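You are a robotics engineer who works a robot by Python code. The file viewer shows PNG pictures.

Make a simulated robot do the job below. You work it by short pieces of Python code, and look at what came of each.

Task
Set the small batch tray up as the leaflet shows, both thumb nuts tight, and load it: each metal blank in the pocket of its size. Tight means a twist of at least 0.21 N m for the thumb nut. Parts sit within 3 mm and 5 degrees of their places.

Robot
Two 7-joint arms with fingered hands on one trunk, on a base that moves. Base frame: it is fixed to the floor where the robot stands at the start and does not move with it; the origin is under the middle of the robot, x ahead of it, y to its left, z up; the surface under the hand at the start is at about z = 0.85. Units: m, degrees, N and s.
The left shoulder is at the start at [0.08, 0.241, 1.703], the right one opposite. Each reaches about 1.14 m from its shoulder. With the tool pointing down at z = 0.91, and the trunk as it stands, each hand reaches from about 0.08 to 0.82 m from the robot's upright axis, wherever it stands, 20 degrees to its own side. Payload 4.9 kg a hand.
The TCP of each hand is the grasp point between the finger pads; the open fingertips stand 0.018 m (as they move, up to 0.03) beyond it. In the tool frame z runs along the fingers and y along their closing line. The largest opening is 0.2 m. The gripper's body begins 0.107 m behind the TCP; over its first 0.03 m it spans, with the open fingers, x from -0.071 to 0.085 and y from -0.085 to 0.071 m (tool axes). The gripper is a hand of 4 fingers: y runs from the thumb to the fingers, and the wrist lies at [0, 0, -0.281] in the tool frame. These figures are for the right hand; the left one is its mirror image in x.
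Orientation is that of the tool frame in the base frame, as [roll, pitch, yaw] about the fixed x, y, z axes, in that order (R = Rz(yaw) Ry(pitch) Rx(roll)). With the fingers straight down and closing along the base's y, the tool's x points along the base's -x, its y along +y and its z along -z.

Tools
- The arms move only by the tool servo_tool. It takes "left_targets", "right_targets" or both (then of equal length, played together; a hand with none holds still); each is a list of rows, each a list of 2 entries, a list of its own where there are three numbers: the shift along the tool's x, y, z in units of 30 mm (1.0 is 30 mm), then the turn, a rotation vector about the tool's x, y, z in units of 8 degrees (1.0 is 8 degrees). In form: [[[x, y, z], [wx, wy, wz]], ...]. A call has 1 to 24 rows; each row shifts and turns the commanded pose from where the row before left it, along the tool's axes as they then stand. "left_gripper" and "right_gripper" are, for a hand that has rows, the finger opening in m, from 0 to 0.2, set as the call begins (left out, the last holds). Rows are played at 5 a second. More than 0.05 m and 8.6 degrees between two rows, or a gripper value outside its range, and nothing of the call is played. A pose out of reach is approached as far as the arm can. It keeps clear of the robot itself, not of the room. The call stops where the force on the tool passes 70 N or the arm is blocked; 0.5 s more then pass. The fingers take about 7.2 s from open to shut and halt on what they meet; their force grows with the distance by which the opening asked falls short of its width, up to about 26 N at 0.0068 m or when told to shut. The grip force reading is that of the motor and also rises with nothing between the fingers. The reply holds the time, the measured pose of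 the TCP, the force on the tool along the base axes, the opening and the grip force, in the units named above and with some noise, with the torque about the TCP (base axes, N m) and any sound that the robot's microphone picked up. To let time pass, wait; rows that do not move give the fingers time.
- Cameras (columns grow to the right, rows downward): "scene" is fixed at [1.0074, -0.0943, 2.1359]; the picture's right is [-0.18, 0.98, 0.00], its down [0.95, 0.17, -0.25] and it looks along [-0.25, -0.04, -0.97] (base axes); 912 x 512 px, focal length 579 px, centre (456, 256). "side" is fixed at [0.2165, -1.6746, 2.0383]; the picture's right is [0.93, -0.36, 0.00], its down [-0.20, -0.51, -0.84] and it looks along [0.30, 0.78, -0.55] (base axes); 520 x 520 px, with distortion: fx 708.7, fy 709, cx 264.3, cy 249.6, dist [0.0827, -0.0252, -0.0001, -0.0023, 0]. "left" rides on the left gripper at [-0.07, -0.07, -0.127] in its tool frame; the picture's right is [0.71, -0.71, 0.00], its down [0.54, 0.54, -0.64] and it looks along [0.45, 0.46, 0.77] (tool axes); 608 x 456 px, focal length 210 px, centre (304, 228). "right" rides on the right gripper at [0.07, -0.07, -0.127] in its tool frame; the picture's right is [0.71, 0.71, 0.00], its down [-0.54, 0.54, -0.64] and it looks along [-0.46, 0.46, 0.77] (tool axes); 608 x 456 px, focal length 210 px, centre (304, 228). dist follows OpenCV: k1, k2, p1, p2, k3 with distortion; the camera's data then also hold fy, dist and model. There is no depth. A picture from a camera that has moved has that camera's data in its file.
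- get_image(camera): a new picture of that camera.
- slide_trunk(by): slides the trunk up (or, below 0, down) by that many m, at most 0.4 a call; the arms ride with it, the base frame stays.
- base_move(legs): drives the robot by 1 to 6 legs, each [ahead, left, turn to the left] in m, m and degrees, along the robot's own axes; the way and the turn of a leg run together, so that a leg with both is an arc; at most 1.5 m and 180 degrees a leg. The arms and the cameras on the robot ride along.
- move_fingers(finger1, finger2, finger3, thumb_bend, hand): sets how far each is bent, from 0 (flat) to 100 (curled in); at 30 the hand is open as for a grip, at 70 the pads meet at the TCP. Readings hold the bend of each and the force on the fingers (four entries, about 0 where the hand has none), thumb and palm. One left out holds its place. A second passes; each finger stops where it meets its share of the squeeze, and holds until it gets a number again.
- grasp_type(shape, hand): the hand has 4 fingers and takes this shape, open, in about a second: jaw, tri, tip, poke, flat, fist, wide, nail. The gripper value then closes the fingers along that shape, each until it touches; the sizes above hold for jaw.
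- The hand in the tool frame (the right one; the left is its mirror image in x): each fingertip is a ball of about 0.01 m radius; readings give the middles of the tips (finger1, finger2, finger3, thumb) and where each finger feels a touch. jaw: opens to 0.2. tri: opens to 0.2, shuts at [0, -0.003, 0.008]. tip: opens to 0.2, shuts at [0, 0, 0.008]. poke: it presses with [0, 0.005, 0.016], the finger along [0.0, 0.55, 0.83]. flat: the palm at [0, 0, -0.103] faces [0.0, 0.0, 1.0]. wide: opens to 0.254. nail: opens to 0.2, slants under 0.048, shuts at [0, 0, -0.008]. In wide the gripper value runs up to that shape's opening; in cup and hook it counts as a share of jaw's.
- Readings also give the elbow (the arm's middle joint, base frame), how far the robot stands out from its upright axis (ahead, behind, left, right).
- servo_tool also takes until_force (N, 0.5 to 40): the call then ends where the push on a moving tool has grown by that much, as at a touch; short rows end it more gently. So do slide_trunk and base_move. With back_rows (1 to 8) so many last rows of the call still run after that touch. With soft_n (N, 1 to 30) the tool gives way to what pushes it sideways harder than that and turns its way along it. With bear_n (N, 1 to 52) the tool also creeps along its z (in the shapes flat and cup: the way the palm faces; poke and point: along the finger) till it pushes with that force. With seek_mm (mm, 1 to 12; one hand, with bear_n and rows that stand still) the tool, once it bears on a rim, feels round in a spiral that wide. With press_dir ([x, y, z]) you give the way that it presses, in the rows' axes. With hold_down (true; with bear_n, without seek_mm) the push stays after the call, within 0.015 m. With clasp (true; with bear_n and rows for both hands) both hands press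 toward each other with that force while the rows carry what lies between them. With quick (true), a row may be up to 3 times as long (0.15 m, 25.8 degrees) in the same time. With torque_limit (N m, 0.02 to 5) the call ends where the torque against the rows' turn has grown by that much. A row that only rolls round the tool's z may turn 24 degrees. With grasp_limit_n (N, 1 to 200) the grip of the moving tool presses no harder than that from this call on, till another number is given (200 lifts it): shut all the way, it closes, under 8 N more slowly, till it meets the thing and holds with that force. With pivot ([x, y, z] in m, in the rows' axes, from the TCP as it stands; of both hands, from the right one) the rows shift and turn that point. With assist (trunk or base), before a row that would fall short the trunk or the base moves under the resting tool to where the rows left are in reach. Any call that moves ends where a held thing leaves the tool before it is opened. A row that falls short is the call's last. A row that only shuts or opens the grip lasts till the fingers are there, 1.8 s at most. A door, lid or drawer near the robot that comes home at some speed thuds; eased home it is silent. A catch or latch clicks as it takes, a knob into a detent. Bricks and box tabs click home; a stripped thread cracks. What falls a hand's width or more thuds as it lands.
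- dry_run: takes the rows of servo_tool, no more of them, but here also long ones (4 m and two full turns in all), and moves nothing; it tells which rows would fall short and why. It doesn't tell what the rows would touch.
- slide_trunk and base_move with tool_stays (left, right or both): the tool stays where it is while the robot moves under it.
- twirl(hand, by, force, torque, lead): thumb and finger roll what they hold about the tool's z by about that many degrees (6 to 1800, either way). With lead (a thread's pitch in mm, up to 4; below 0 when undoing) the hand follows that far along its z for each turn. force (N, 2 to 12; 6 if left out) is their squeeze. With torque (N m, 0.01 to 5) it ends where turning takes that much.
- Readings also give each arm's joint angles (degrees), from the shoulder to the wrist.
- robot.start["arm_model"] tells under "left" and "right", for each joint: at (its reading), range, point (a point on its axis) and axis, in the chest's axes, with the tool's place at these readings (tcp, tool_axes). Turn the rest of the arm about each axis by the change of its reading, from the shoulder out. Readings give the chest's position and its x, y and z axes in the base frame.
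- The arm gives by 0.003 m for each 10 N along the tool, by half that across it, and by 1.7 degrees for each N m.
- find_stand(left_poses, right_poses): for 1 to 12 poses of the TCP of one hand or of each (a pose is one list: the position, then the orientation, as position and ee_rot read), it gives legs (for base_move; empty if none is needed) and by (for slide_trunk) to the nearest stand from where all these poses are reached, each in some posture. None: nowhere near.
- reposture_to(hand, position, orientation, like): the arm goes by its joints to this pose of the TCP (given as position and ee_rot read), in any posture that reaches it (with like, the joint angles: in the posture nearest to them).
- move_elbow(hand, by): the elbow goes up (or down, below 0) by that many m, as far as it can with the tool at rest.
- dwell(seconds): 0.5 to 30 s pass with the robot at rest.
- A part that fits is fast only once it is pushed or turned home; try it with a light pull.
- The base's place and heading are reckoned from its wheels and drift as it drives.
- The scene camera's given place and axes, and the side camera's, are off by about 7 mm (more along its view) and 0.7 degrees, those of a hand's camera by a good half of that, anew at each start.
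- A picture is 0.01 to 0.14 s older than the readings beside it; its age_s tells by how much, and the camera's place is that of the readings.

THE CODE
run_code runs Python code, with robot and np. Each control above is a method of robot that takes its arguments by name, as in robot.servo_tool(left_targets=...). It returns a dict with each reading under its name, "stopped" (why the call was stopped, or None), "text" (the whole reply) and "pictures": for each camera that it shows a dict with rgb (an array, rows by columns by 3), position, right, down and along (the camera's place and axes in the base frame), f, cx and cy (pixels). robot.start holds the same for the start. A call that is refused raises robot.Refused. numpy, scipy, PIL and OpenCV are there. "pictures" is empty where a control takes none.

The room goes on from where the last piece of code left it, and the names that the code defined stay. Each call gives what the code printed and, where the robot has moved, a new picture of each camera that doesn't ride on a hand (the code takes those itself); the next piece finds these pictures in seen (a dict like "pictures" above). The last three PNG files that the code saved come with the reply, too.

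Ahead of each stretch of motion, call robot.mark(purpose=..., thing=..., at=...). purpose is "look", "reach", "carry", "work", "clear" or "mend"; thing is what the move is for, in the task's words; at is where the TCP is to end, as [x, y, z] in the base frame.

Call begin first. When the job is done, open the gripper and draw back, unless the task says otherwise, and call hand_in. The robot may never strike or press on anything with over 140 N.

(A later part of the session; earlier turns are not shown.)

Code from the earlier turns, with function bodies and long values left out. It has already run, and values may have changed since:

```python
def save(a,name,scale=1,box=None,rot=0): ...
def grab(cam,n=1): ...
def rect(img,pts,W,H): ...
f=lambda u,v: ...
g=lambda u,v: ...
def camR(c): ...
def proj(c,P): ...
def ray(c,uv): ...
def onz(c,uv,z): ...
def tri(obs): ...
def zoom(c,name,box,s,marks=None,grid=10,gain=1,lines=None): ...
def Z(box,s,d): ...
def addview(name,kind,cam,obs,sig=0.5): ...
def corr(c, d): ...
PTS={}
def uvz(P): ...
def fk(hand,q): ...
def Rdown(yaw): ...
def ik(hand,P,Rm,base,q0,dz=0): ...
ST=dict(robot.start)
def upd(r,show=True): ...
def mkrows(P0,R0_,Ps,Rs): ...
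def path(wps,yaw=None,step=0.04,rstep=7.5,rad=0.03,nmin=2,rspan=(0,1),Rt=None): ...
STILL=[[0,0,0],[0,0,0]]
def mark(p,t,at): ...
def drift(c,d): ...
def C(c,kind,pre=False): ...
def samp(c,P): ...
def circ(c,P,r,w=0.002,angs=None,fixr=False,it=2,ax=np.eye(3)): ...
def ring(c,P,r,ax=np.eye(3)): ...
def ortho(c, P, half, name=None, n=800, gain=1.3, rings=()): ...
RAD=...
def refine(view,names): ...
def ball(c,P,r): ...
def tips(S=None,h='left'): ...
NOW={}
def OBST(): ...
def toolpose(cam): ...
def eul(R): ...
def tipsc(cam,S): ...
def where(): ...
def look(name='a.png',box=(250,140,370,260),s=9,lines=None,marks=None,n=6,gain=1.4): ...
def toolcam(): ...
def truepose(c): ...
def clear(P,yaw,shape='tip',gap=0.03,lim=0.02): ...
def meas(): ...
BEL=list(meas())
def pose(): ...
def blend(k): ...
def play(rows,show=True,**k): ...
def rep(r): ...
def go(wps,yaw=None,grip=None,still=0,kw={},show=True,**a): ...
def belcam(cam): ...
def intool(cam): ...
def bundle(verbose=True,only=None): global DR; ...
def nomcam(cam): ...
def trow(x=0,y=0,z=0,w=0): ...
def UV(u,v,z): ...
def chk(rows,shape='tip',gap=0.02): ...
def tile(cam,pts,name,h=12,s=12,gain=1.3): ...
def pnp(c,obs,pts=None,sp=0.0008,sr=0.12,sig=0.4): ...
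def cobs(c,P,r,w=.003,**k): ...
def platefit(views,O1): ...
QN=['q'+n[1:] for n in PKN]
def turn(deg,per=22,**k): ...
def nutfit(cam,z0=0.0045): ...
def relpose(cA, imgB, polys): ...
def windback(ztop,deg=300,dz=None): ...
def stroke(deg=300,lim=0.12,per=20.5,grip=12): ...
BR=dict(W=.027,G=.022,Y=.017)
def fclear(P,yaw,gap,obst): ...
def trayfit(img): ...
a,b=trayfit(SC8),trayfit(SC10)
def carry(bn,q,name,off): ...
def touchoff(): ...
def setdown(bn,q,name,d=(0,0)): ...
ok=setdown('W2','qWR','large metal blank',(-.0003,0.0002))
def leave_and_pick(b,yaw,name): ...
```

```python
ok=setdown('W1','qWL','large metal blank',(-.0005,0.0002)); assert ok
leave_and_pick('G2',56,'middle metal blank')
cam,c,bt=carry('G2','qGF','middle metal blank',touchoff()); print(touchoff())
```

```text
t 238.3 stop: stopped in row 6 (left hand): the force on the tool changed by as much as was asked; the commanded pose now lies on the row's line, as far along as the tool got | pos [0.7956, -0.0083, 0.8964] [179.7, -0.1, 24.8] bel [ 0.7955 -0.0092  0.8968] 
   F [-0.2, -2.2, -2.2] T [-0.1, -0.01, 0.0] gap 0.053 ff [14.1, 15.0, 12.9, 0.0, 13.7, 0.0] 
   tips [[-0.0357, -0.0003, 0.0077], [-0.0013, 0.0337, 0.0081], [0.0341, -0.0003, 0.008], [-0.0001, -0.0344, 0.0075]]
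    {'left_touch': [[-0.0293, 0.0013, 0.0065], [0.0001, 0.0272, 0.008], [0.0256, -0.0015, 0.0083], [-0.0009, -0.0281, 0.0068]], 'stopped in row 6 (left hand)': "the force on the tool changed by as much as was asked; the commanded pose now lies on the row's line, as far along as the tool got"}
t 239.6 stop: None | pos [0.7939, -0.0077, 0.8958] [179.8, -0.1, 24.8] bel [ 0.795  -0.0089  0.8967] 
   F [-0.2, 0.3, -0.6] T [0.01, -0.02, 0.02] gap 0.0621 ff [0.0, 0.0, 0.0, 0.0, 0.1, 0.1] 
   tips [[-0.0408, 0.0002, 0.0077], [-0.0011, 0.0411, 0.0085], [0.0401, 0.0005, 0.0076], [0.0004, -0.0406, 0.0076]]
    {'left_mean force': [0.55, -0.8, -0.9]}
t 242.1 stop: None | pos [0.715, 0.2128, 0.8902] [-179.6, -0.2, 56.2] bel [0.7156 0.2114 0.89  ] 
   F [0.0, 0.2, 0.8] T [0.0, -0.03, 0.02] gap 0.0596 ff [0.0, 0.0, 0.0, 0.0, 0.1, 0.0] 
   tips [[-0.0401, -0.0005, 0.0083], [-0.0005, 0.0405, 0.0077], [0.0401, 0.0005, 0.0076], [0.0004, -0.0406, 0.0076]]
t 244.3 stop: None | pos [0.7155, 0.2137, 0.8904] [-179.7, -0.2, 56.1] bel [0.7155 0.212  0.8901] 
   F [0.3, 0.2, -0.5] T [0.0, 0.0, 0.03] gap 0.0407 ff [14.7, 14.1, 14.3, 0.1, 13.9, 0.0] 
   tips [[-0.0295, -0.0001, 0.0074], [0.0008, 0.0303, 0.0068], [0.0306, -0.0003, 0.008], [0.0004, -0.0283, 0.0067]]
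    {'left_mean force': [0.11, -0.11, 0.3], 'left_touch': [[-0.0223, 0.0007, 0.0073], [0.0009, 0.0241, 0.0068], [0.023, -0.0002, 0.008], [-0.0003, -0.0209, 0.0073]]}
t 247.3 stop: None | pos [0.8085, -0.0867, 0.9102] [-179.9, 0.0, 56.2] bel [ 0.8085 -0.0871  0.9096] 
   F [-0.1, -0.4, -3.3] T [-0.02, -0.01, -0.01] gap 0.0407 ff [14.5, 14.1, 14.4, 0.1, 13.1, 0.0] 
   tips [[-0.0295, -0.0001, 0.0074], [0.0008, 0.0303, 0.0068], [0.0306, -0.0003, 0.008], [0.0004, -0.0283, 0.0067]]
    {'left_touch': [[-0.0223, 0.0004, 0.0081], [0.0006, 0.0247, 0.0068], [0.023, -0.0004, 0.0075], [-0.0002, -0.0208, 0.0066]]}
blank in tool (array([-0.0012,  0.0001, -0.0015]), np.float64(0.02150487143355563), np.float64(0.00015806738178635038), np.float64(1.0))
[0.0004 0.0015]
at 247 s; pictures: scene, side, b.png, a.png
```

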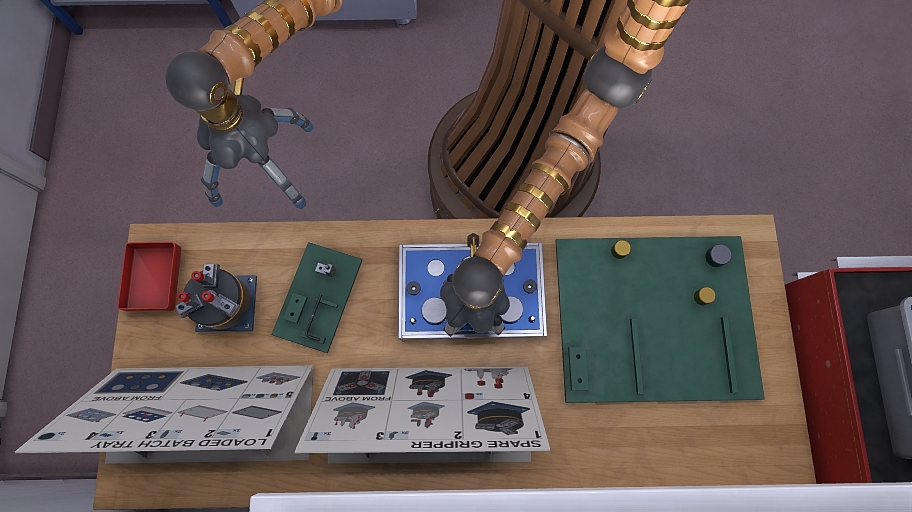

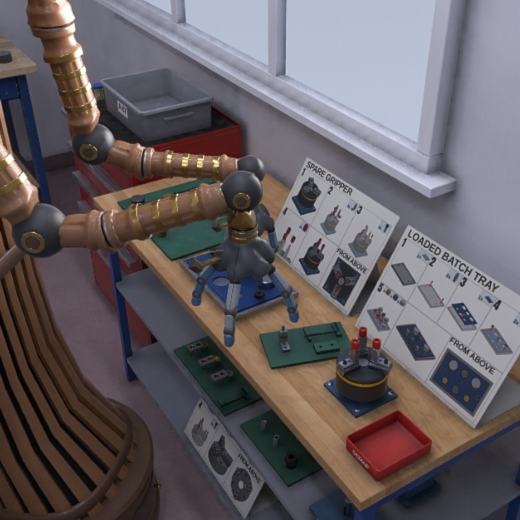

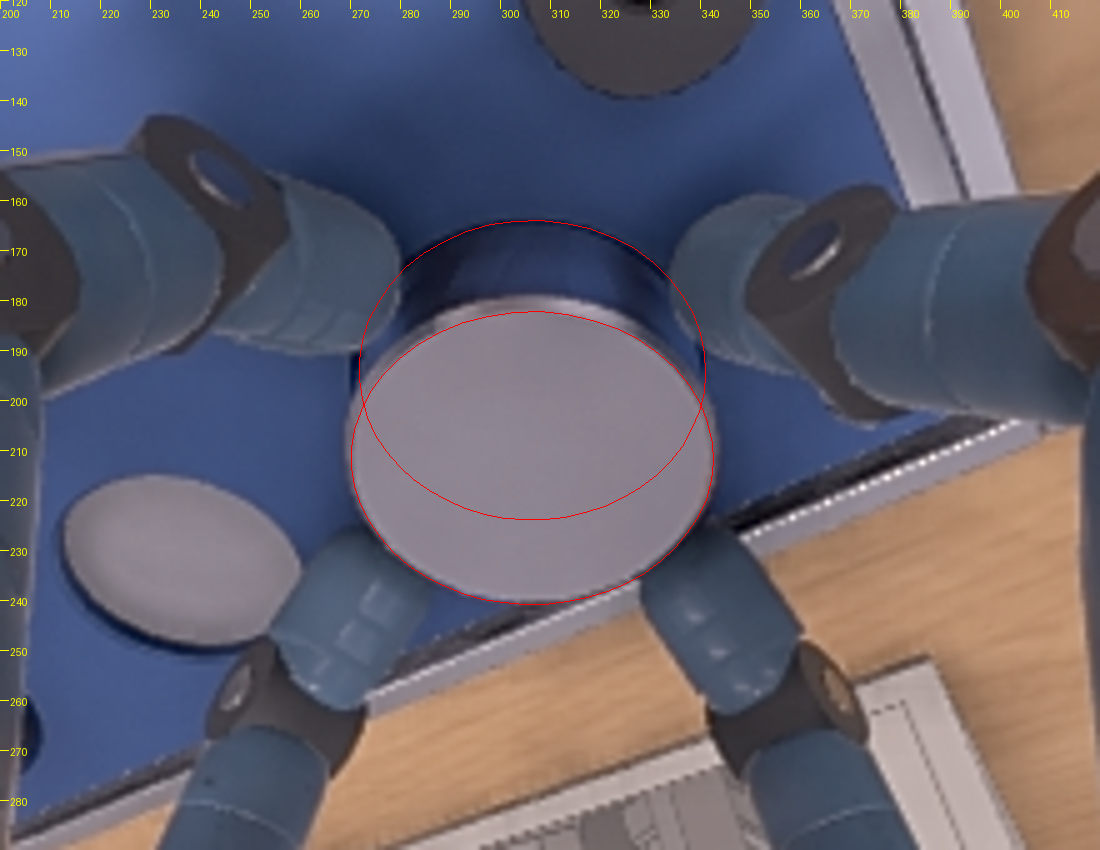

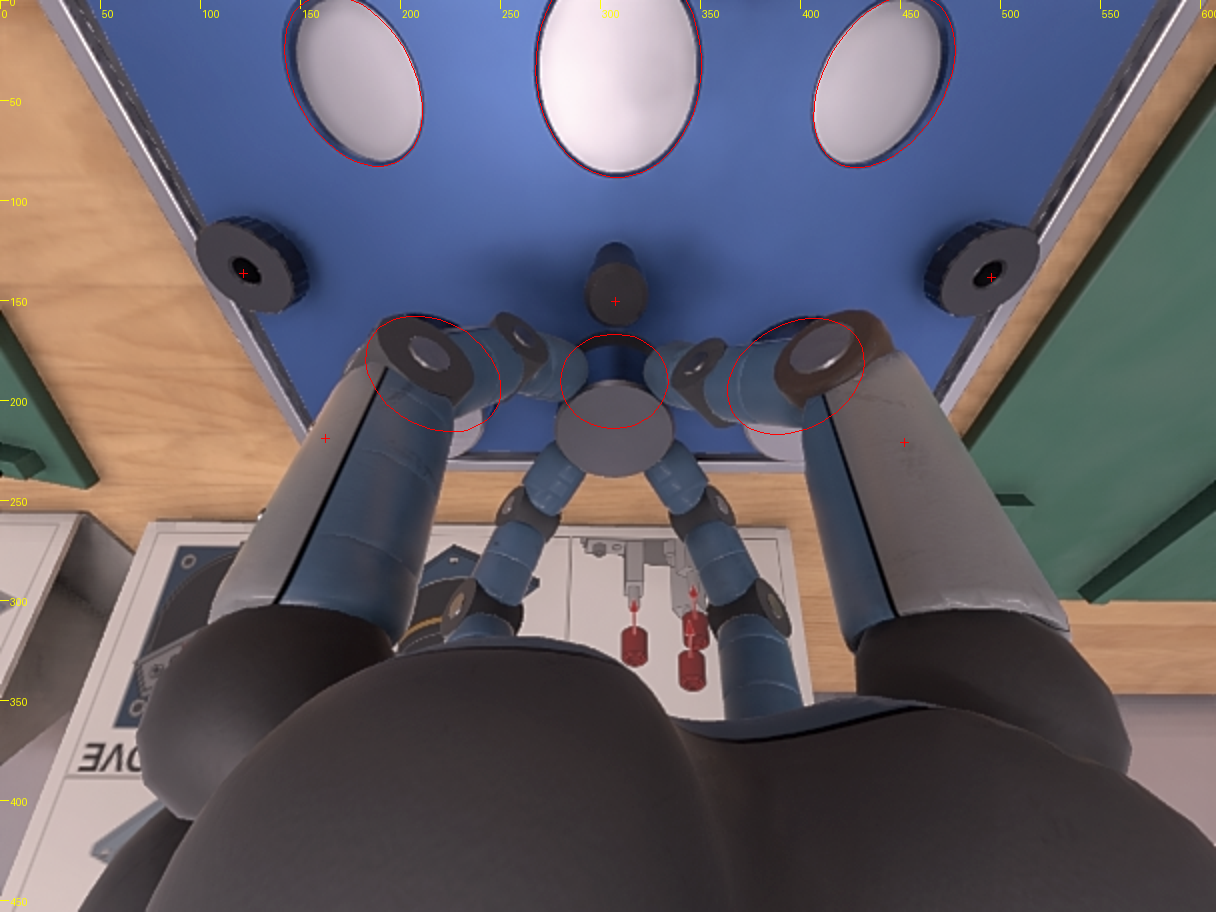

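```python
ok=setdown('G2','qGF','middle metal blank',(0,0)); assert ok
leave_and_pick('G1',56,'middle metal blank')
cam,c,bt=carry('G1','qGN','middle metal blank',touchoff()); print(touchoff())
```

```text
t 249.1 stop: stopped in row 6 (left hand): the force on the tool changed by as much as was asked; the commanded pose now lies on the row's line, as far along as the tool got | pos [0.8086, -0.0883, 0.8961] [-179.9, 0.0, 56.2] bel [ 0.8088 -0.0887  0.8962] 
   F [-1.3, 0.1, -2.3] T [0.01, -0.01, 0.02] gap 0.0407 ff [14.8, 14.0, 14.8, 0.1, 14.0, 0.0] 
   tips [[-0.0295, -0.0001, 0.0074], [0.0008, 0.0303, 0.0068], [0.0306, -0.0003, 0.008], [0.0004, -0.0283, 0.0067]]
    {'left_touch': [[-0.0216, 0.0012, 0.0078], [0.0012, 0.0238, 0.0061], [0.023, -0.0005, 0.0084], [0.0006, -0.0207, 0.0071]], 'stopped in row 6 (left hand)': "the force on the tool changed by as much as was asked; the commanded pose now lies on the row's line, as far along as the tool got"}
t 250.9 stop: None | pos [0.809, -0.087, 0.8951] [-179.9, 0.0, 56.2] bel [ 0.8088 -0.0883  0.8958] 
   F [1.2, -0.6, 0.4] T [0.0, 0.01, 0.01] gap 0.0537 ff [0.0, 0.0, 0.0, 0.1, 0.1, 0.0] 
   tips [[-0.0355, 0.0002, 0.0086], [0.0011, 0.0369, 0.0087], [0.0362, -0.0003, 0.0069], [0.0006, -0.0355, 0.0077]]
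    {'left_mean force': [-0.09, -0.1, -0.17]}
t 254.9 stop: None | pos [0.5948, 0.4292, 0.8864] [179.8, -0.1, 55.6] bel [0.5951 0.4288 0.8864] 
   F [0.2, -0.2, 1.6] T [-0.03, 0.02, -0.01] gap 0.061 ff [0.0, 0.0, 0.0, 0.0, 0.0, 0.1] 
   tips [[-0.04, 0.0005, 0.0079], [0.0002, 0.0396, 0.0076], [0.0402, 0.0003, 0.0076], [0.0007, -0.0401, 0.0089]]
t 256.7 stop: None | pos [0.5952, 0.4291, 0.8859] [179.8, -0.1, 55.6] bel [0.5952 0.4287 0.8862] 
   F [0.0, 0.1, -1.2] T [-0.02, -0.03, 0.01] gap 0.0438 ff [13.0, 13.7, 12.3, 0.0, 13.0, 0.2] 
   tips [[-0.0311, -0.0008, 0.0072], [0.0, 0.0281, 0.0079], [0.0271, -0.0002, 0.0067], [-0.0003, -0.0313, 0.007]]
    {'left_mean force': [0.02, -0.03, 0.22], 'left_touch': [[-0.0254, -0.0004, 0.0068], [0.001, 0.0209, 0.0072], [0.0207, -0.0003, 0.0076], [0.0006, -0.0245, 0.0069]]}
t 261.2 stop: None | pos [0.714, -0.1059, 0.91] [179.7, 0.1, 55.8] bel [ 0.7127 -0.1059  0.9093] 
   F [0.7, 0.7, -2.8] T [0.01, 0.01, 0.0] gap 0.0438 ff [13.6, 13.7, 12.1, 0.0, 13.6, 0.0] 
   tips [[-0.0313, -0.0014, 0.0072], [-0.0001, 0.0277, 0.0066], [0.0271, -0.0002, 0.0067], [-0.0003, -0.0313, 0.007]]
    {'left_touch': [[-0.0249, 0.0004, 0.0077], [0.0013, 0.0206, 0.007], [0.021, -0.0007, 0.0066], [-0.0006, -0.0241, 0.0066]]}
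blank in tool (array([-0.0016, -0.0013, -0.0015]), np.float64(0.022167422059627333), np.float64(0.00012966612488198026), np.float64(1.0))
[-0.002  -0.0018]
at 261 s; pictures: scene, side, b.png, a.png
```

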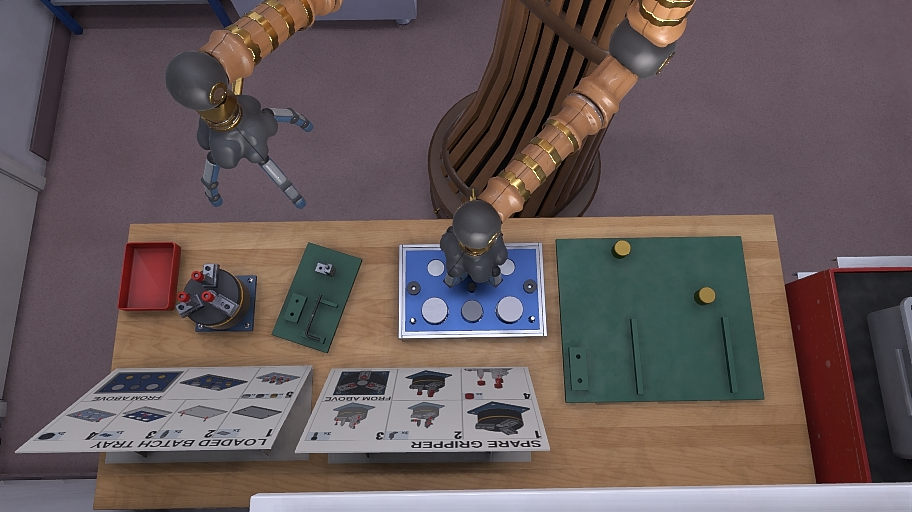

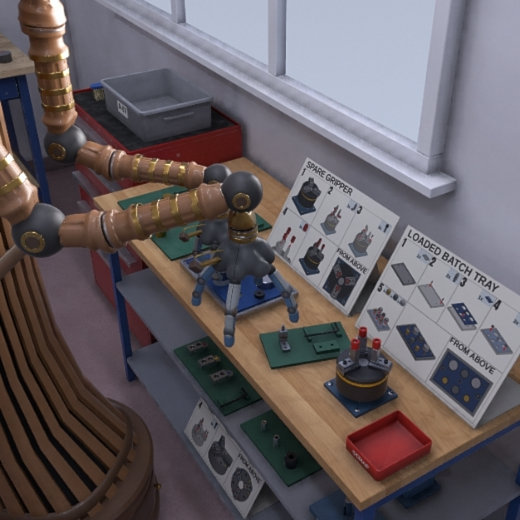

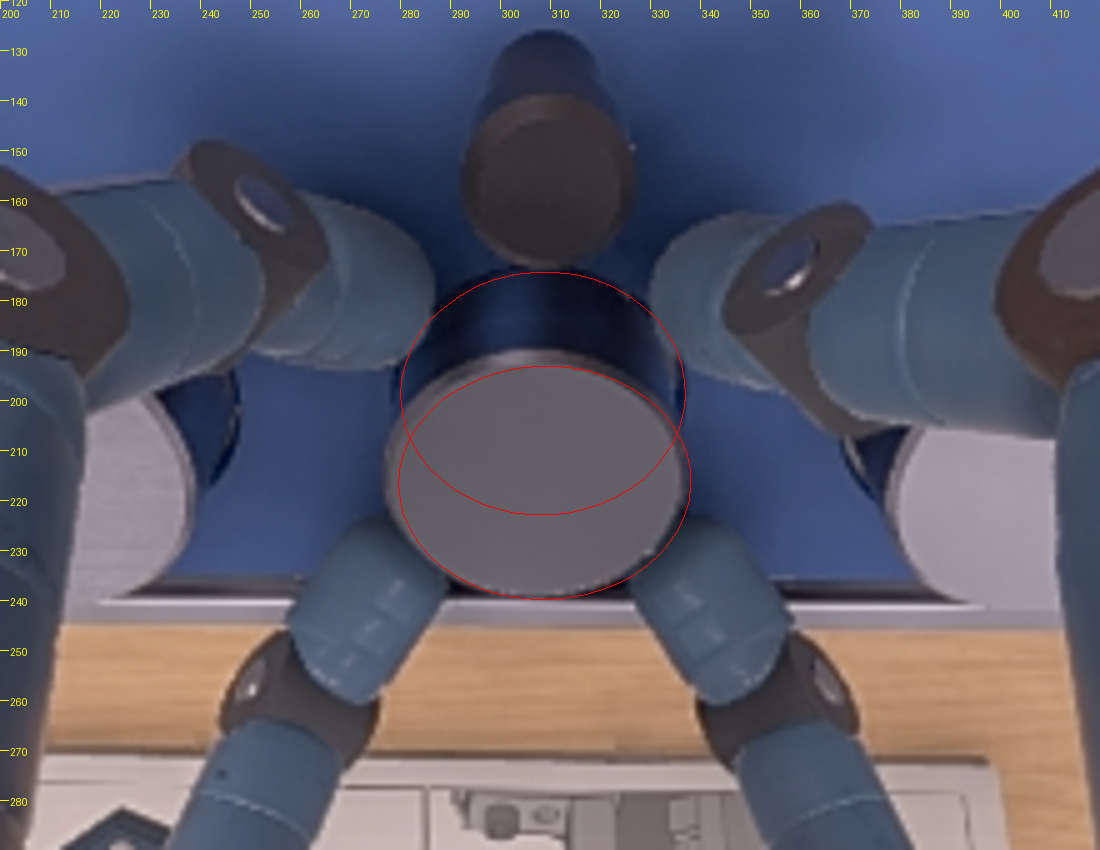

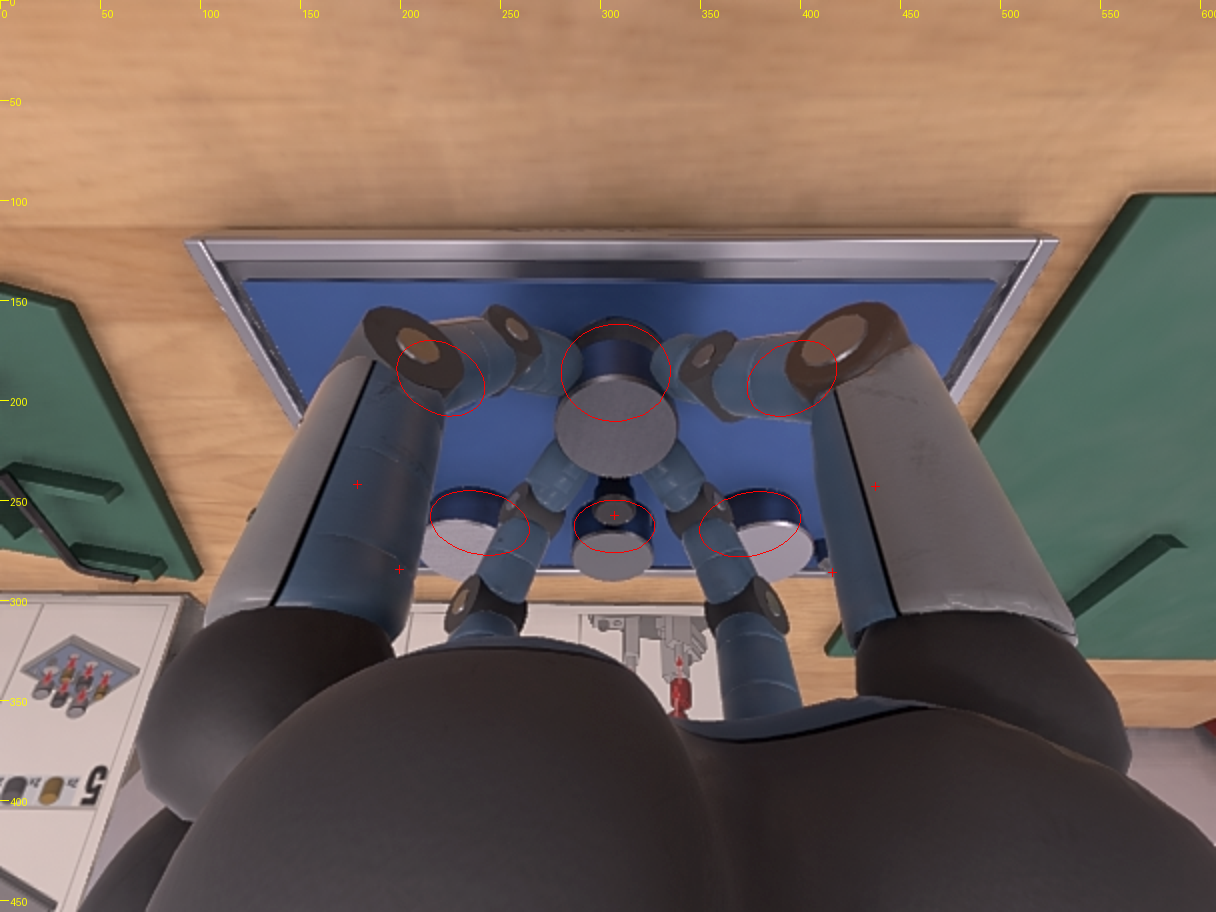

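```python
c2=pnp(c,dict(trA=(91.8,120.6),trB=(529.8,120.2)),sp=0.0015,sr=0.2)
P,R=truepose(c2); print(P,eul(R),BEL[0],eul(BEL[1])); print('pocket in tool',R.T@(PTS['qGN']-P),'blank',touchoff())
zoom(c2,'a.png',(240,130,380,250),8,lines=[ring(c2,PTS['qGN'],.0245)],gain=1.6)
```

```text
pnp [-0.2  2.4 -0.8] [-0.07  0.01 -0.04] res [[-0.0, 0.1], [0.0, 0.0]]
[ 0.7141 -0.1058  0.9116] [179.86   0.01  55.72] [ 0.7127 -0.1059  0.9093] [179.92   0.04  55.69]
pocket in tool [-0.0035 -0.0034  0.0404] blank [-0.002  -0.0018]
at 261 s; pictures: a.png
```

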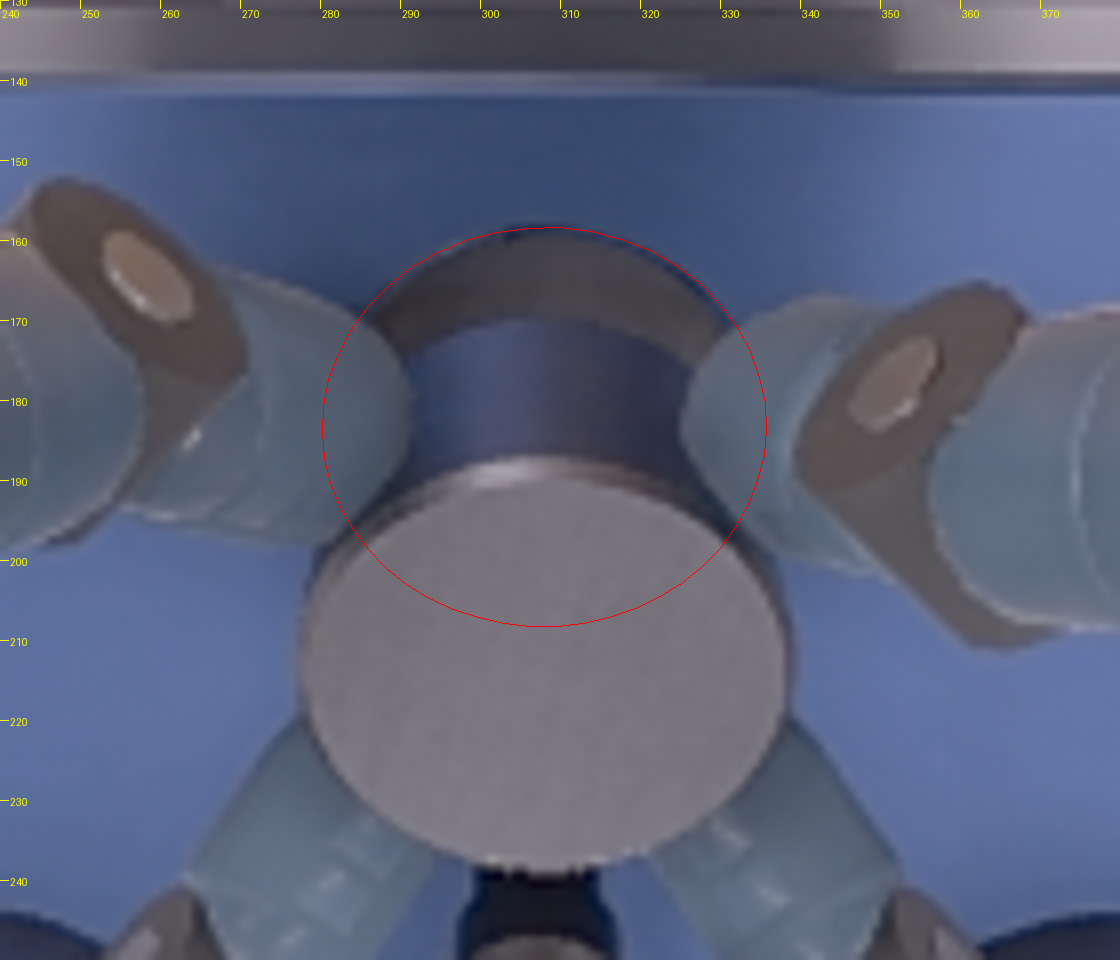

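```python
def setdown(bn,q,name,d,zpick):
    d=np.array(d,float)
    r=play([trow(*d*.6,.003),trow(*d*.4,.004)]+[trow(z=.003)]*6,until_force=4.5)
    ok=bool(BEL[0][2]<zpick+0.0085 and r['stopped'])
    if ok:
        P,R=pose(); mark('clear',name,P+[0,0,.05])
        play([STILL],left_gripper=2*BR[bn[0]]+.009); NOW[bn]=np.r_[PTS[q][:2],.896]
    cam=grab('left',5); c=belcam(cam)
    zoom(c,'b.png',(200,120,420,290),5,lines=[ring(c,PTS[q],RAD[q]),ring(c,np.r_[PTS[q][:2],.8955],BR[bn[0]])],gain=1.3)
    return ok
ok=setdown('G1','qGN','middle metal blank',(-.0014,-.0015),0.8865); assert ok
leave_and_pick('Y2',71,'small metal blank'); zp=BEL[0][2]
cam,c,bt=carry('Y2','qYR','small metal blank',touchoff()); print(touchoff())
```

```text
t 263.3 stop: stopped in row 8 (left hand): the force on the tool changed by as much as was asked; the commanded pose now lies on the row's line, as far along as the tool got | pos [0.7127, -0.1068, 0.8921] [179.8, 0.1, 55.8] bel [ 0.7125 -0.1073  0.8926] 
   F [0.3, 0.7, -1.3] T [0.03, 0.02, 0.02] gap 0.044 ff [13.9, 14.1, 12.5, 0.0, 14.5, 0.0] 
   tips [[-0.0313, -0.0014, 0.0072], [-0.0001, 0.0277, 0.0066], [0.0271, -0.0002, 0.0067], [-0.0003, -0.0313, 0.007]]
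    {'left_touch': [[-0.0246, -0.0008, 0.0068], [0.0007, 0.0204, 0.0069], [0.021, 0.0003, 0.0063], [0.0, -0.0247, 0.0077]], 'stopped in row 8 (left hand)': "the force on the tool changed by as much as was asked; the commanded pose now lies on the row's line, as far along as the tool got"}
t 264.8 stop: None | pos [0.7125, -0.1066, 0.8918] [179.7, 0.1, 55.8] bel [ 0.7125 -0.1072  0.8925] 
   F [-0.2, -0.7, 0.4] T [-0.01, -0.02, -0.02] gap 0.0539 ff [0.1, 0.0, 0.0, 0.0, 0.0, 0.0] 
   tips [[-0.0351, 0.0005, 0.0087], [0.0001, 0.0359, 0.0082], [0.0362, 0.0002, 0.0075], [-0.0003, -0.0356, 0.0077]]
    {'left_mean force': [0.27, 0.3, -0.43]}
t 268.7 stop: None | pos [0.6891, 0.4047, 0.8893] [-179.8, 0.0, 71.3] bel [0.689  0.4038 0.8895] 
   F [-0.4, -0.3, -0.1] T [-0.02, -0.02, 0.0] gap 0.0501 ff [0.0, 0.0, 0.0, 0.1, 0.0, 0.1] 
   tips [[-0.0335, 0.0005, 0.0078], [-0.0003, 0.0339, 0.0087], [0.0339, -0.0005, 0.0084], [-0.0003, -0.0347, 0.0082]]
t 270.2 stop: None | pos [0.6894, 0.4045, 0.8888] [-179.8, 0.0, 71.2] bel [0.689  0.404  0.8893] 
   F [-0.2, -0.3, -0.5] T [-0.01, 0.04, 0.0] gap 0.031 ff [10.6, 9.6, 9.2, 0.1, 11.3, 0.0] 
   tips [[-0.025, 0.0007, 0.0088], [0.0011, 0.0258, 0.0077], [0.0254, 0.0004, 0.0075], [-0.0002, -0.0247, 0.0074]]
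    {'left_mean force': [-0.06, 0.04, 0.13], 'left_touch': [[-0.0186, 0.0015, 0.008], [0.0023, 0.0188, 0.0076], [0.018, 0.0, 0.0075], [-0.0015, -0.018, 0.0083]]}
t 275.0 stop: None | pos [0.7244, -0.184, 0.9085] [-179.8, -0.1, 71.3] bel [ 0.7253 -0.1832  0.9089] 
   F [-0.4, -0.2, -2.7] T [0.0, 0.0, -0.01] gap 0.0304 ff [14.7, 14.0, 13.0, 0.0, 15.6, 0.0] 
   tips [[-0.025, 0.0007, 0.0088], [-0.0008, 0.0258, 0.0069], [0.0254, 0.0004, 0.0075], [-0.0002, -0.0247, 0.0074]]
    {'left_touch': [[-0.0184, 0.0014, 0.0074], [0.0015, 0.0194, 0.0065], [0.018, -0.0002, 0.0067], [-0.0009, -0.0168, 0.0076]]}
blank in tool (array([-0.0016, -0.0001, -0.0015]), np.float64(0.016854669828800385), np.float64(0.0001401136279048018), np.float64(1.0))
[-0.      0.0009]
at 275 s; pictures: scene, side, b.png, a.png
```

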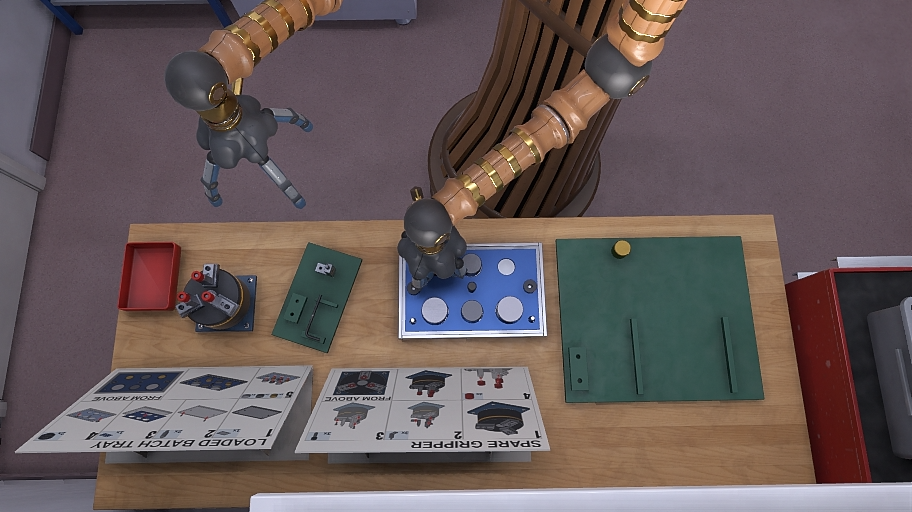

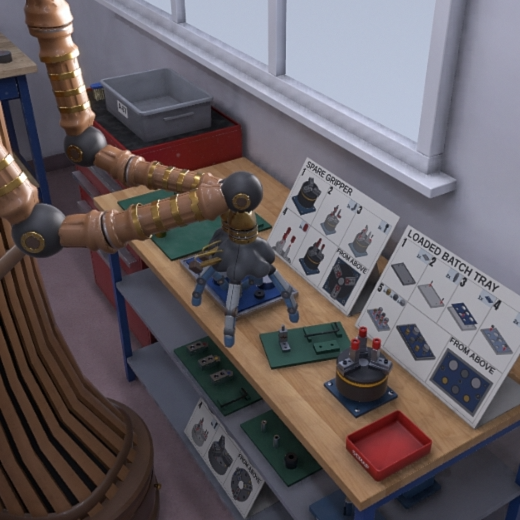

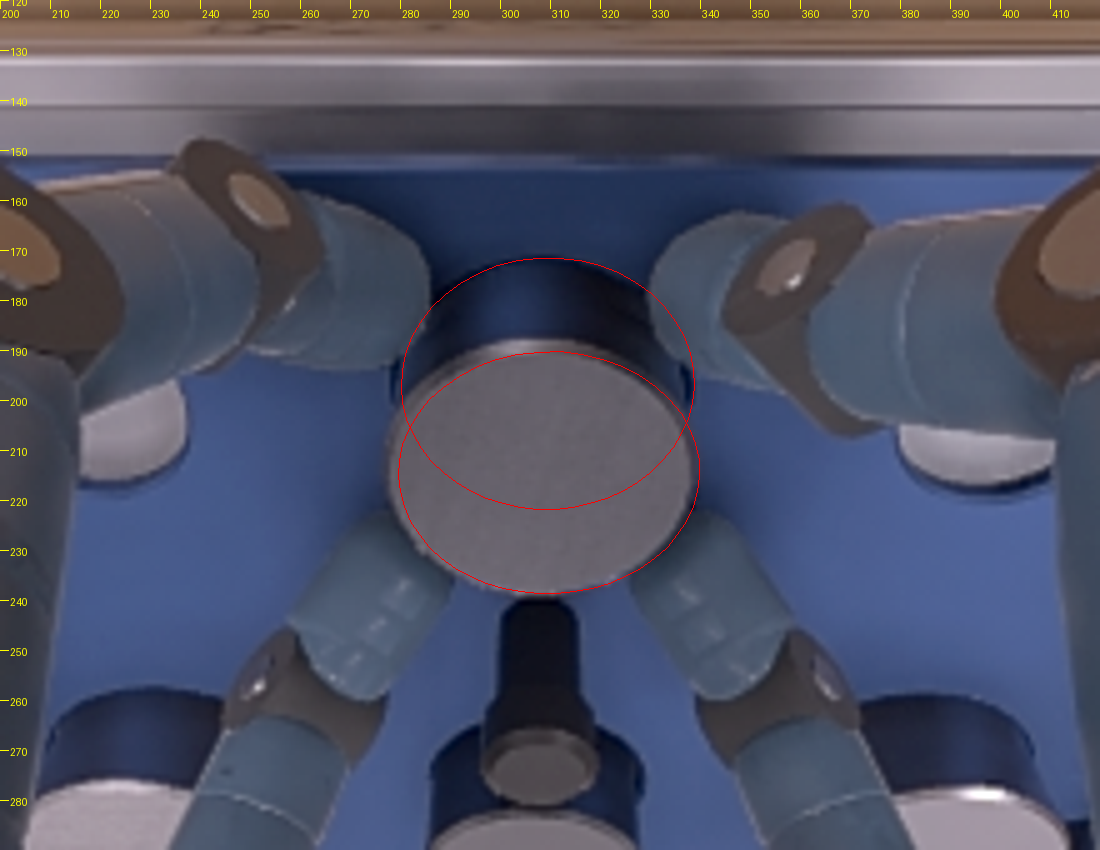

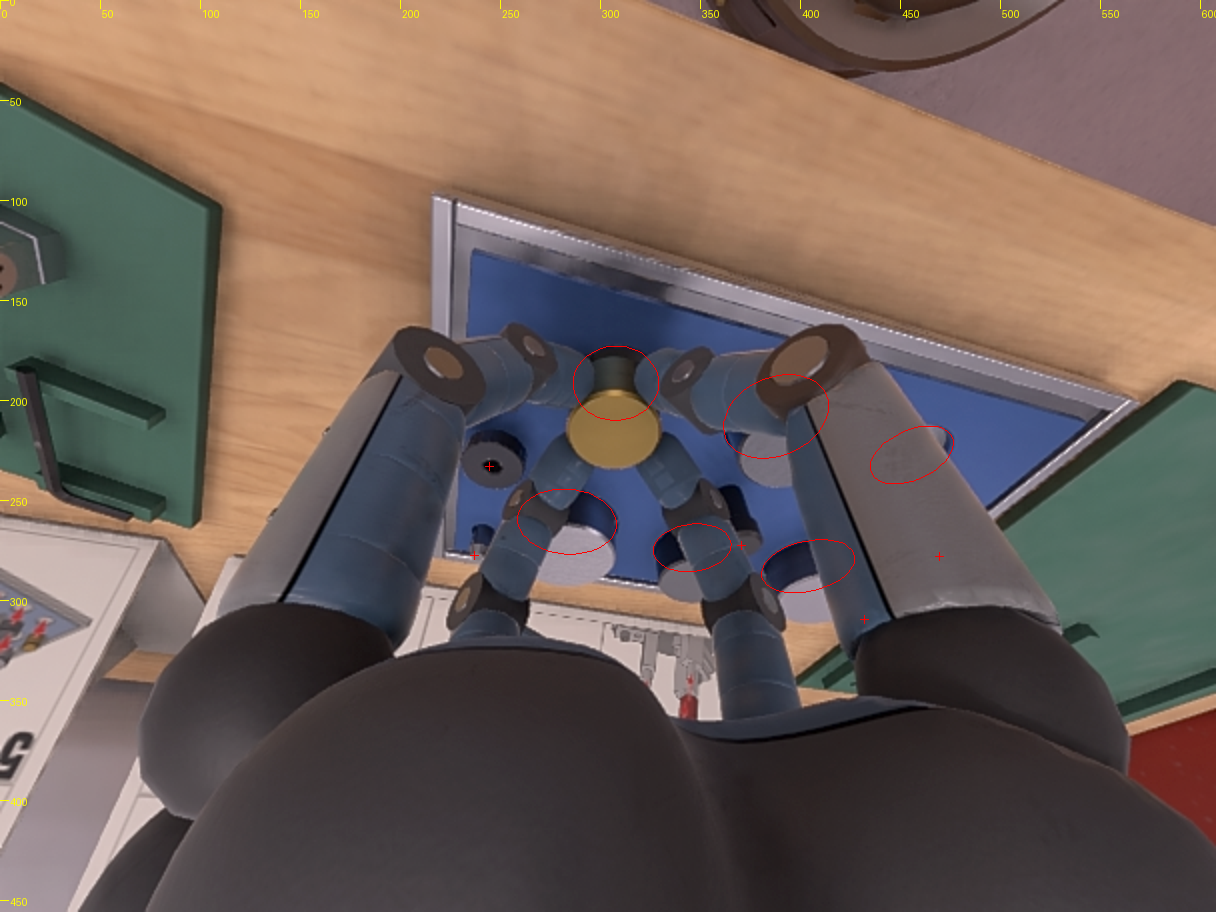

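```python
PP=dict(PTS); PP['nR']=NOW['N2']; PP['nL']=NOW['N1']
c2=pnp(c,dict(trA=(216.0,97.6),trB=(570,201.3),nR=(246,232.8)),pts=PP,sp=0.0012,sr=0.15)
P,R=truepose(c2); d=(R.T@(PTS['qYR']-P))[:2]-(touchoff()+[-.0003,.0002]); print(d); assert np.abs(d).max()<.003
ok=setdown('Y2','qYR','small metal blank',d,zp); assert ok
leave_and_pick('Y1',70,'small metal blank'); zp=BEL[0][2]
cam,c,bt=carry('Y1','qYL','small metal blank',touchoff()); print(touchoff())
```

```text
pnp [-0.6  0.4 -2.6] [ 0.   -0.06  0.15] res [[-0.2, -0.2], [-0.0, 0.3], [0.2, 0.1]]
[0.0024 0.0001]
t 276.6 stop: stopped in row 6 (left hand): the force on the tool changed by as much as was asked; the commanded pose now lies on the row's line, as far along as the tool got | pos [0.7253, -0.1819, 0.8966] [-179.8, -0.1, 71.2] bel [ 0.7252 -0.1826  0.8973] 
   F [-0.5, -0.7, -2.7] T [-0.03, 0.02, 0.0] gap 0.0306 ff [15.5, 14.6, 13.4, 0.1, 16.1, 0.0] 
   tips [[-0.0256, 0.0001, 0.0079], [0.0, 0.0251, 0.0072], [0.0254, 0.0004, 0.0075], [-0.0002, -0.0247, 0.0074]]
    {'left_touch': [[-0.0177, 0.0011, 0.0078], [0.0011, 0.0187, 0.0072], [0.0187, 0.0003, 0.0064], [-0.0008, -0.0178, 0.0083]], 'stopped in row 6 (left hand)': "the force on the tool changed by as much as was asked; the commanded pose now lies on the row's line, as far along as the tool got"}
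t 277.9 stop: None | pos [0.7251, -0.1815, 0.8968] [-179.8, -0.1, 71.3] bel [ 0.7251 -0.1825  0.8974] 
   F [-0.7, 0.6, 0.8] T [0.02, 0.02, 0.03] gap 0.0442 ff [0.0, 0.0, 0.1, 0.0, 0.0, 0.1] 
   tips [[-0.0314, -0.0004, 0.0079], [0.0003, 0.0322, 0.0078], [0.0315, 0.0, 0.0079], [0.0003, -0.0313, 0.008]]
    {'left_mean force': [-0.15, -0.17, -1.31]}
t 281.3 stop: None | pos [0.617, 0.2154, 0.8884] [179.8, 0.0, 69.9] bel [0.616  0.2143 0.8892] 
   F [-0.1, -0.6, 0.2] T [-0.04, 0.02, -0.01] gap 0.0512 ff [0.0, 0.0, 0.0, 0.0, 0.1, 0.0] 
   tips [[-0.0358, -0.0002, 0.0075], [0.0003, 0.0339, 0.0079], [0.0338, 0.0, 0.0085], [-0.0001, -0.0351, 0.0083]]
t 283.0 stop: None | pos [0.6172, 0.2152, 0.8879] [179.8, 0.0, 69.9] bel [0.6164 0.2145 0.8889] 
   F [-0.7, 0.2, 0.5] T [-0.01, 0.03, -0.02] gap 0.0345 ff [9.8, 10.3, 10.0, 0.1, 10.3, 0.0] 
   tips [[-0.0271, -0.0009, 0.007], [-0.0002, 0.022, 0.0072], [0.0229, 0.0004, 0.007], [0.0, -0.0275, 0.0069]]
    {'left_mean force': [0.0, 0.15, 0.22], 'left_touch': [[-0.0195, 0.0005, 0.0074], [-0.0004, 0.0161, 0.0076], [0.0157, -0.0009, 0.0072], [-0.0008, -0.0203, 0.0071]]}
t 285.8 stop: None | pos [0.6998, -0.0283, 0.91] [179.9, -0.1, 69.9] bel [ 0.7002 -0.0289  0.9093] 
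   F [0.8, -0.1, -2.6] T [-0.01, 0.0, 0.02] gap 0.0341 ff [13.8, 15.2, 12.7, 0.0, 15.0, 0.0] 
   tips [[-0.0259, 0.0011, 0.007], [-0.0002, 0.022, 0.0072], [0.0231, -0.0007, 0.0082], [0.0001, -0.0263, 0.007]]
    {'left_touch': [[-0.0191, 0.001, 0.0074], [0.0004, 0.0172, 0.0071], [0.0159, -0.0001, 0.0079], [-0.0019, -0.0185, 0.0079]]}
blank in tool (array([-0.0021, -0.0018, -0.0015]), np.float64(0.016925123099978796), np.float64(0.00010341927718090019), np.float64(1.0))
[-0.0015 -0.0014]
at 286 s; pictures: scene, side, b.png, a.png
```

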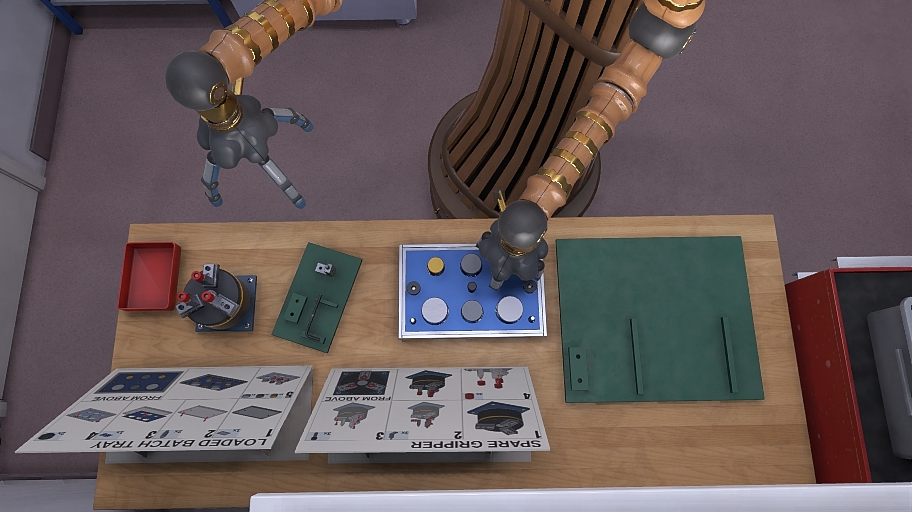

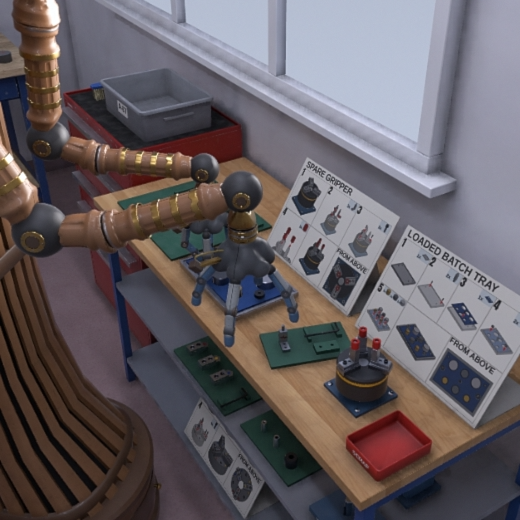

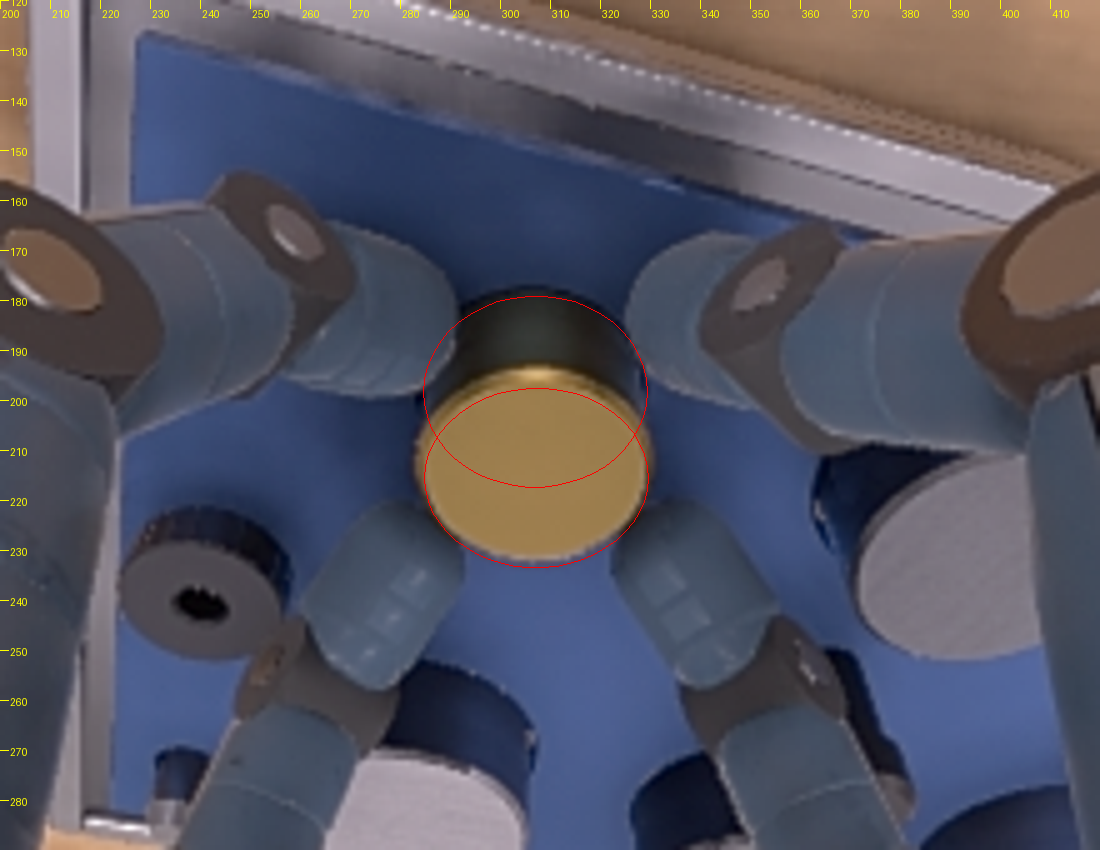

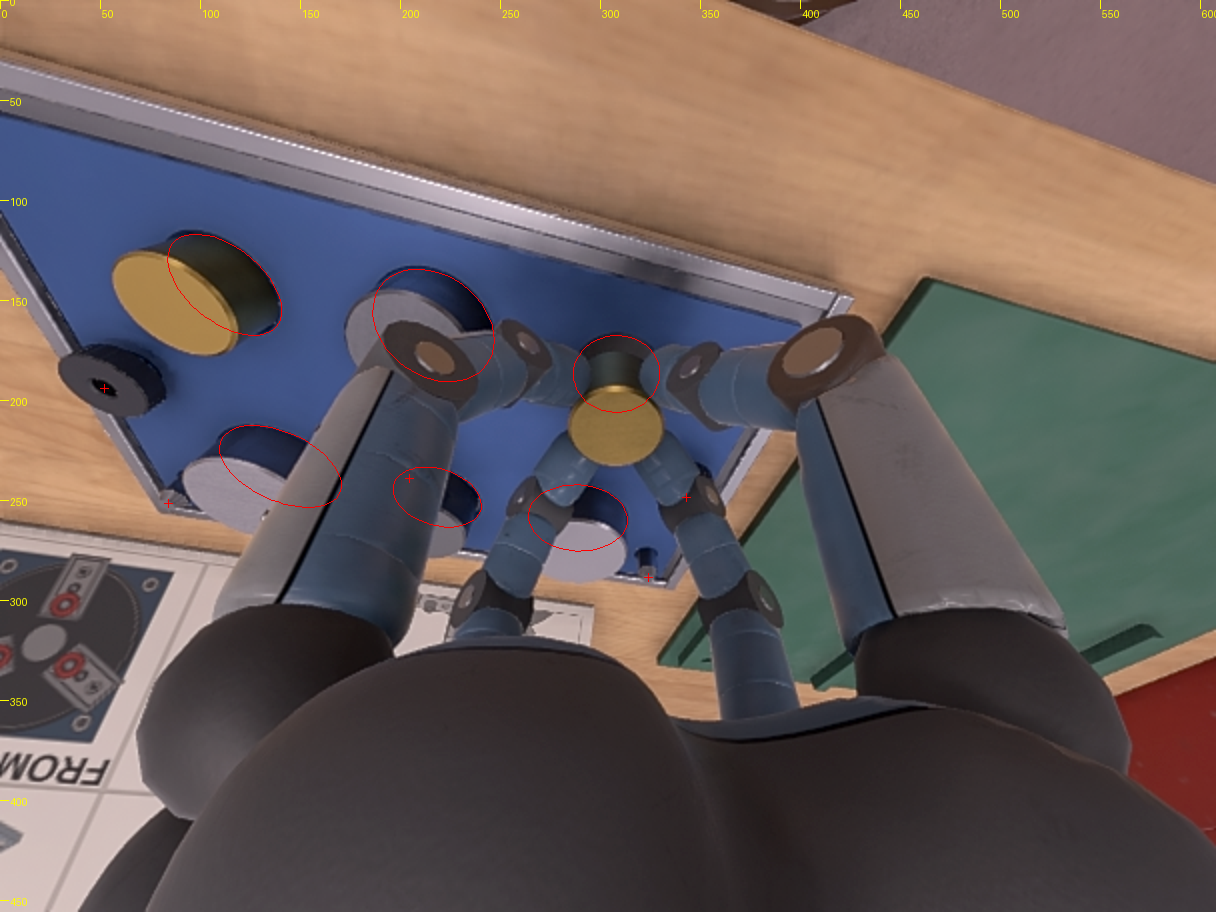

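```python
ok=setdown('Y1','qYL','small metal blank',(-.0008,-.0012),zp); assert ok
P,R=pose(); E=[0.63,0.04,1.03]; mark('clear','batch tray',E)
go([np.r_[P[:2],.935]],step=0.02)
go([E],35,grip=0.2,step=0.02)
LF=grab('left',10); NF=nomcam(LF); SCF=grab('scene',10); SDF=grab('side',8); RF=grab('right',8); c=belcam(LF)
zoom(c,'a.png',(0,0,608,456),2,gain=1.2,grid=50)
zoom(SCF,'c.png',(385,225,565,350),7)
```

```text
t 287.7 stop: stopped in row 7 (left hand): the force on the tool changed by as much as was asked; the commanded pose now lies on the row's line, as far along as the tool got | pos [0.6995, -0.0294, 0.8937] [179.9, 0.0, 69.9] bel [ 0.6992 -0.029   0.8936] 
   F [0.3, 0.0, -2.9] T [0.02, 0.0, -0.02] gap 0.0341 ff [14.7, 15.3, 12.7, 0.1, 15.5, 0.0] 
   tips [[-0.0259, 0.0011, 0.007], [-0.0002, 0.022, 0.0072], [0.0231, 0.0012, 0.0082], [0.0002, -0.0251, 0.0068]]
    {'left_touch': [[-0.0193, 0.001, 0.0071], [0.0011, 0.0173, 0.0068], [0.0165, 0.0007, 0.0078], [-0.0012, -0.0185, 0.0075]], 'stopped in row 7 (left hand)': "the force on the tool changed by as much as was asked; the commanded pose now lies on the row's line, as far along as the tool got"}
t 288.9 stop: None | pos [0.6994, -0.0298, 0.8937] [179.8, 0.0, 69.9] bel [ 0.6991 -0.0292  0.8936] 
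   F [0.6, 0.8, 0.5] T [-0.02, 0.01, -0.02] gap 0.0426 ff [0.0, 0.1, 0.1, 0.0, 0.0, 0.0] 
   tips [[-0.0309, -0.0003, 0.0074], [0.0006, 0.0303, 0.0085], [0.0284, 0.0006, 0.0079], [0.0002, -0.0299, 0.007]]
    {'left_mean force': [-0.09, 0.2, 0.02]}
t 290.2 stop: None | pos [0.6985, -0.0283, 0.9339] [179.7, 0.0, 69.9] bel [ 0.6989 -0.029   0.9346] 
   F [-0.9, -0.2, -0.8] T [-0.02, -0.01, 0.0] gap 0.0427 ff [0.1, 0.0, 0.1, 0.0, 0.0, 0.1] 
   tips [[-0.0316, -0.0002, 0.0078], [0.0002, 0.0308, 0.0076], [0.0309, -0.0006, 0.0077], [-0.0001, -0.0306, 0.0078]]
t 292.5 stop: None | pos [0.6299, 0.0397, 1.0314] [-179.8, 0.0, 34.6] bel [0.63   0.0399 1.0305] 
   F [-0.9, -0.8, -0.3] T [-0.01, 0.03, 0.01] gap 0.1996 ff [0.0, 0.0, 0.0, 0.1, 0.0, 0.0] 
   tips [[-0.11, -0.0001, 0.0079], [0.0, 0.1105, 0.0085], [0.1089, 0.0003, 0.0082], [0.0001, -0.1104, 0.0083]]
at 292 s; pictures: scene, side, b.png, a.png, c.png
```

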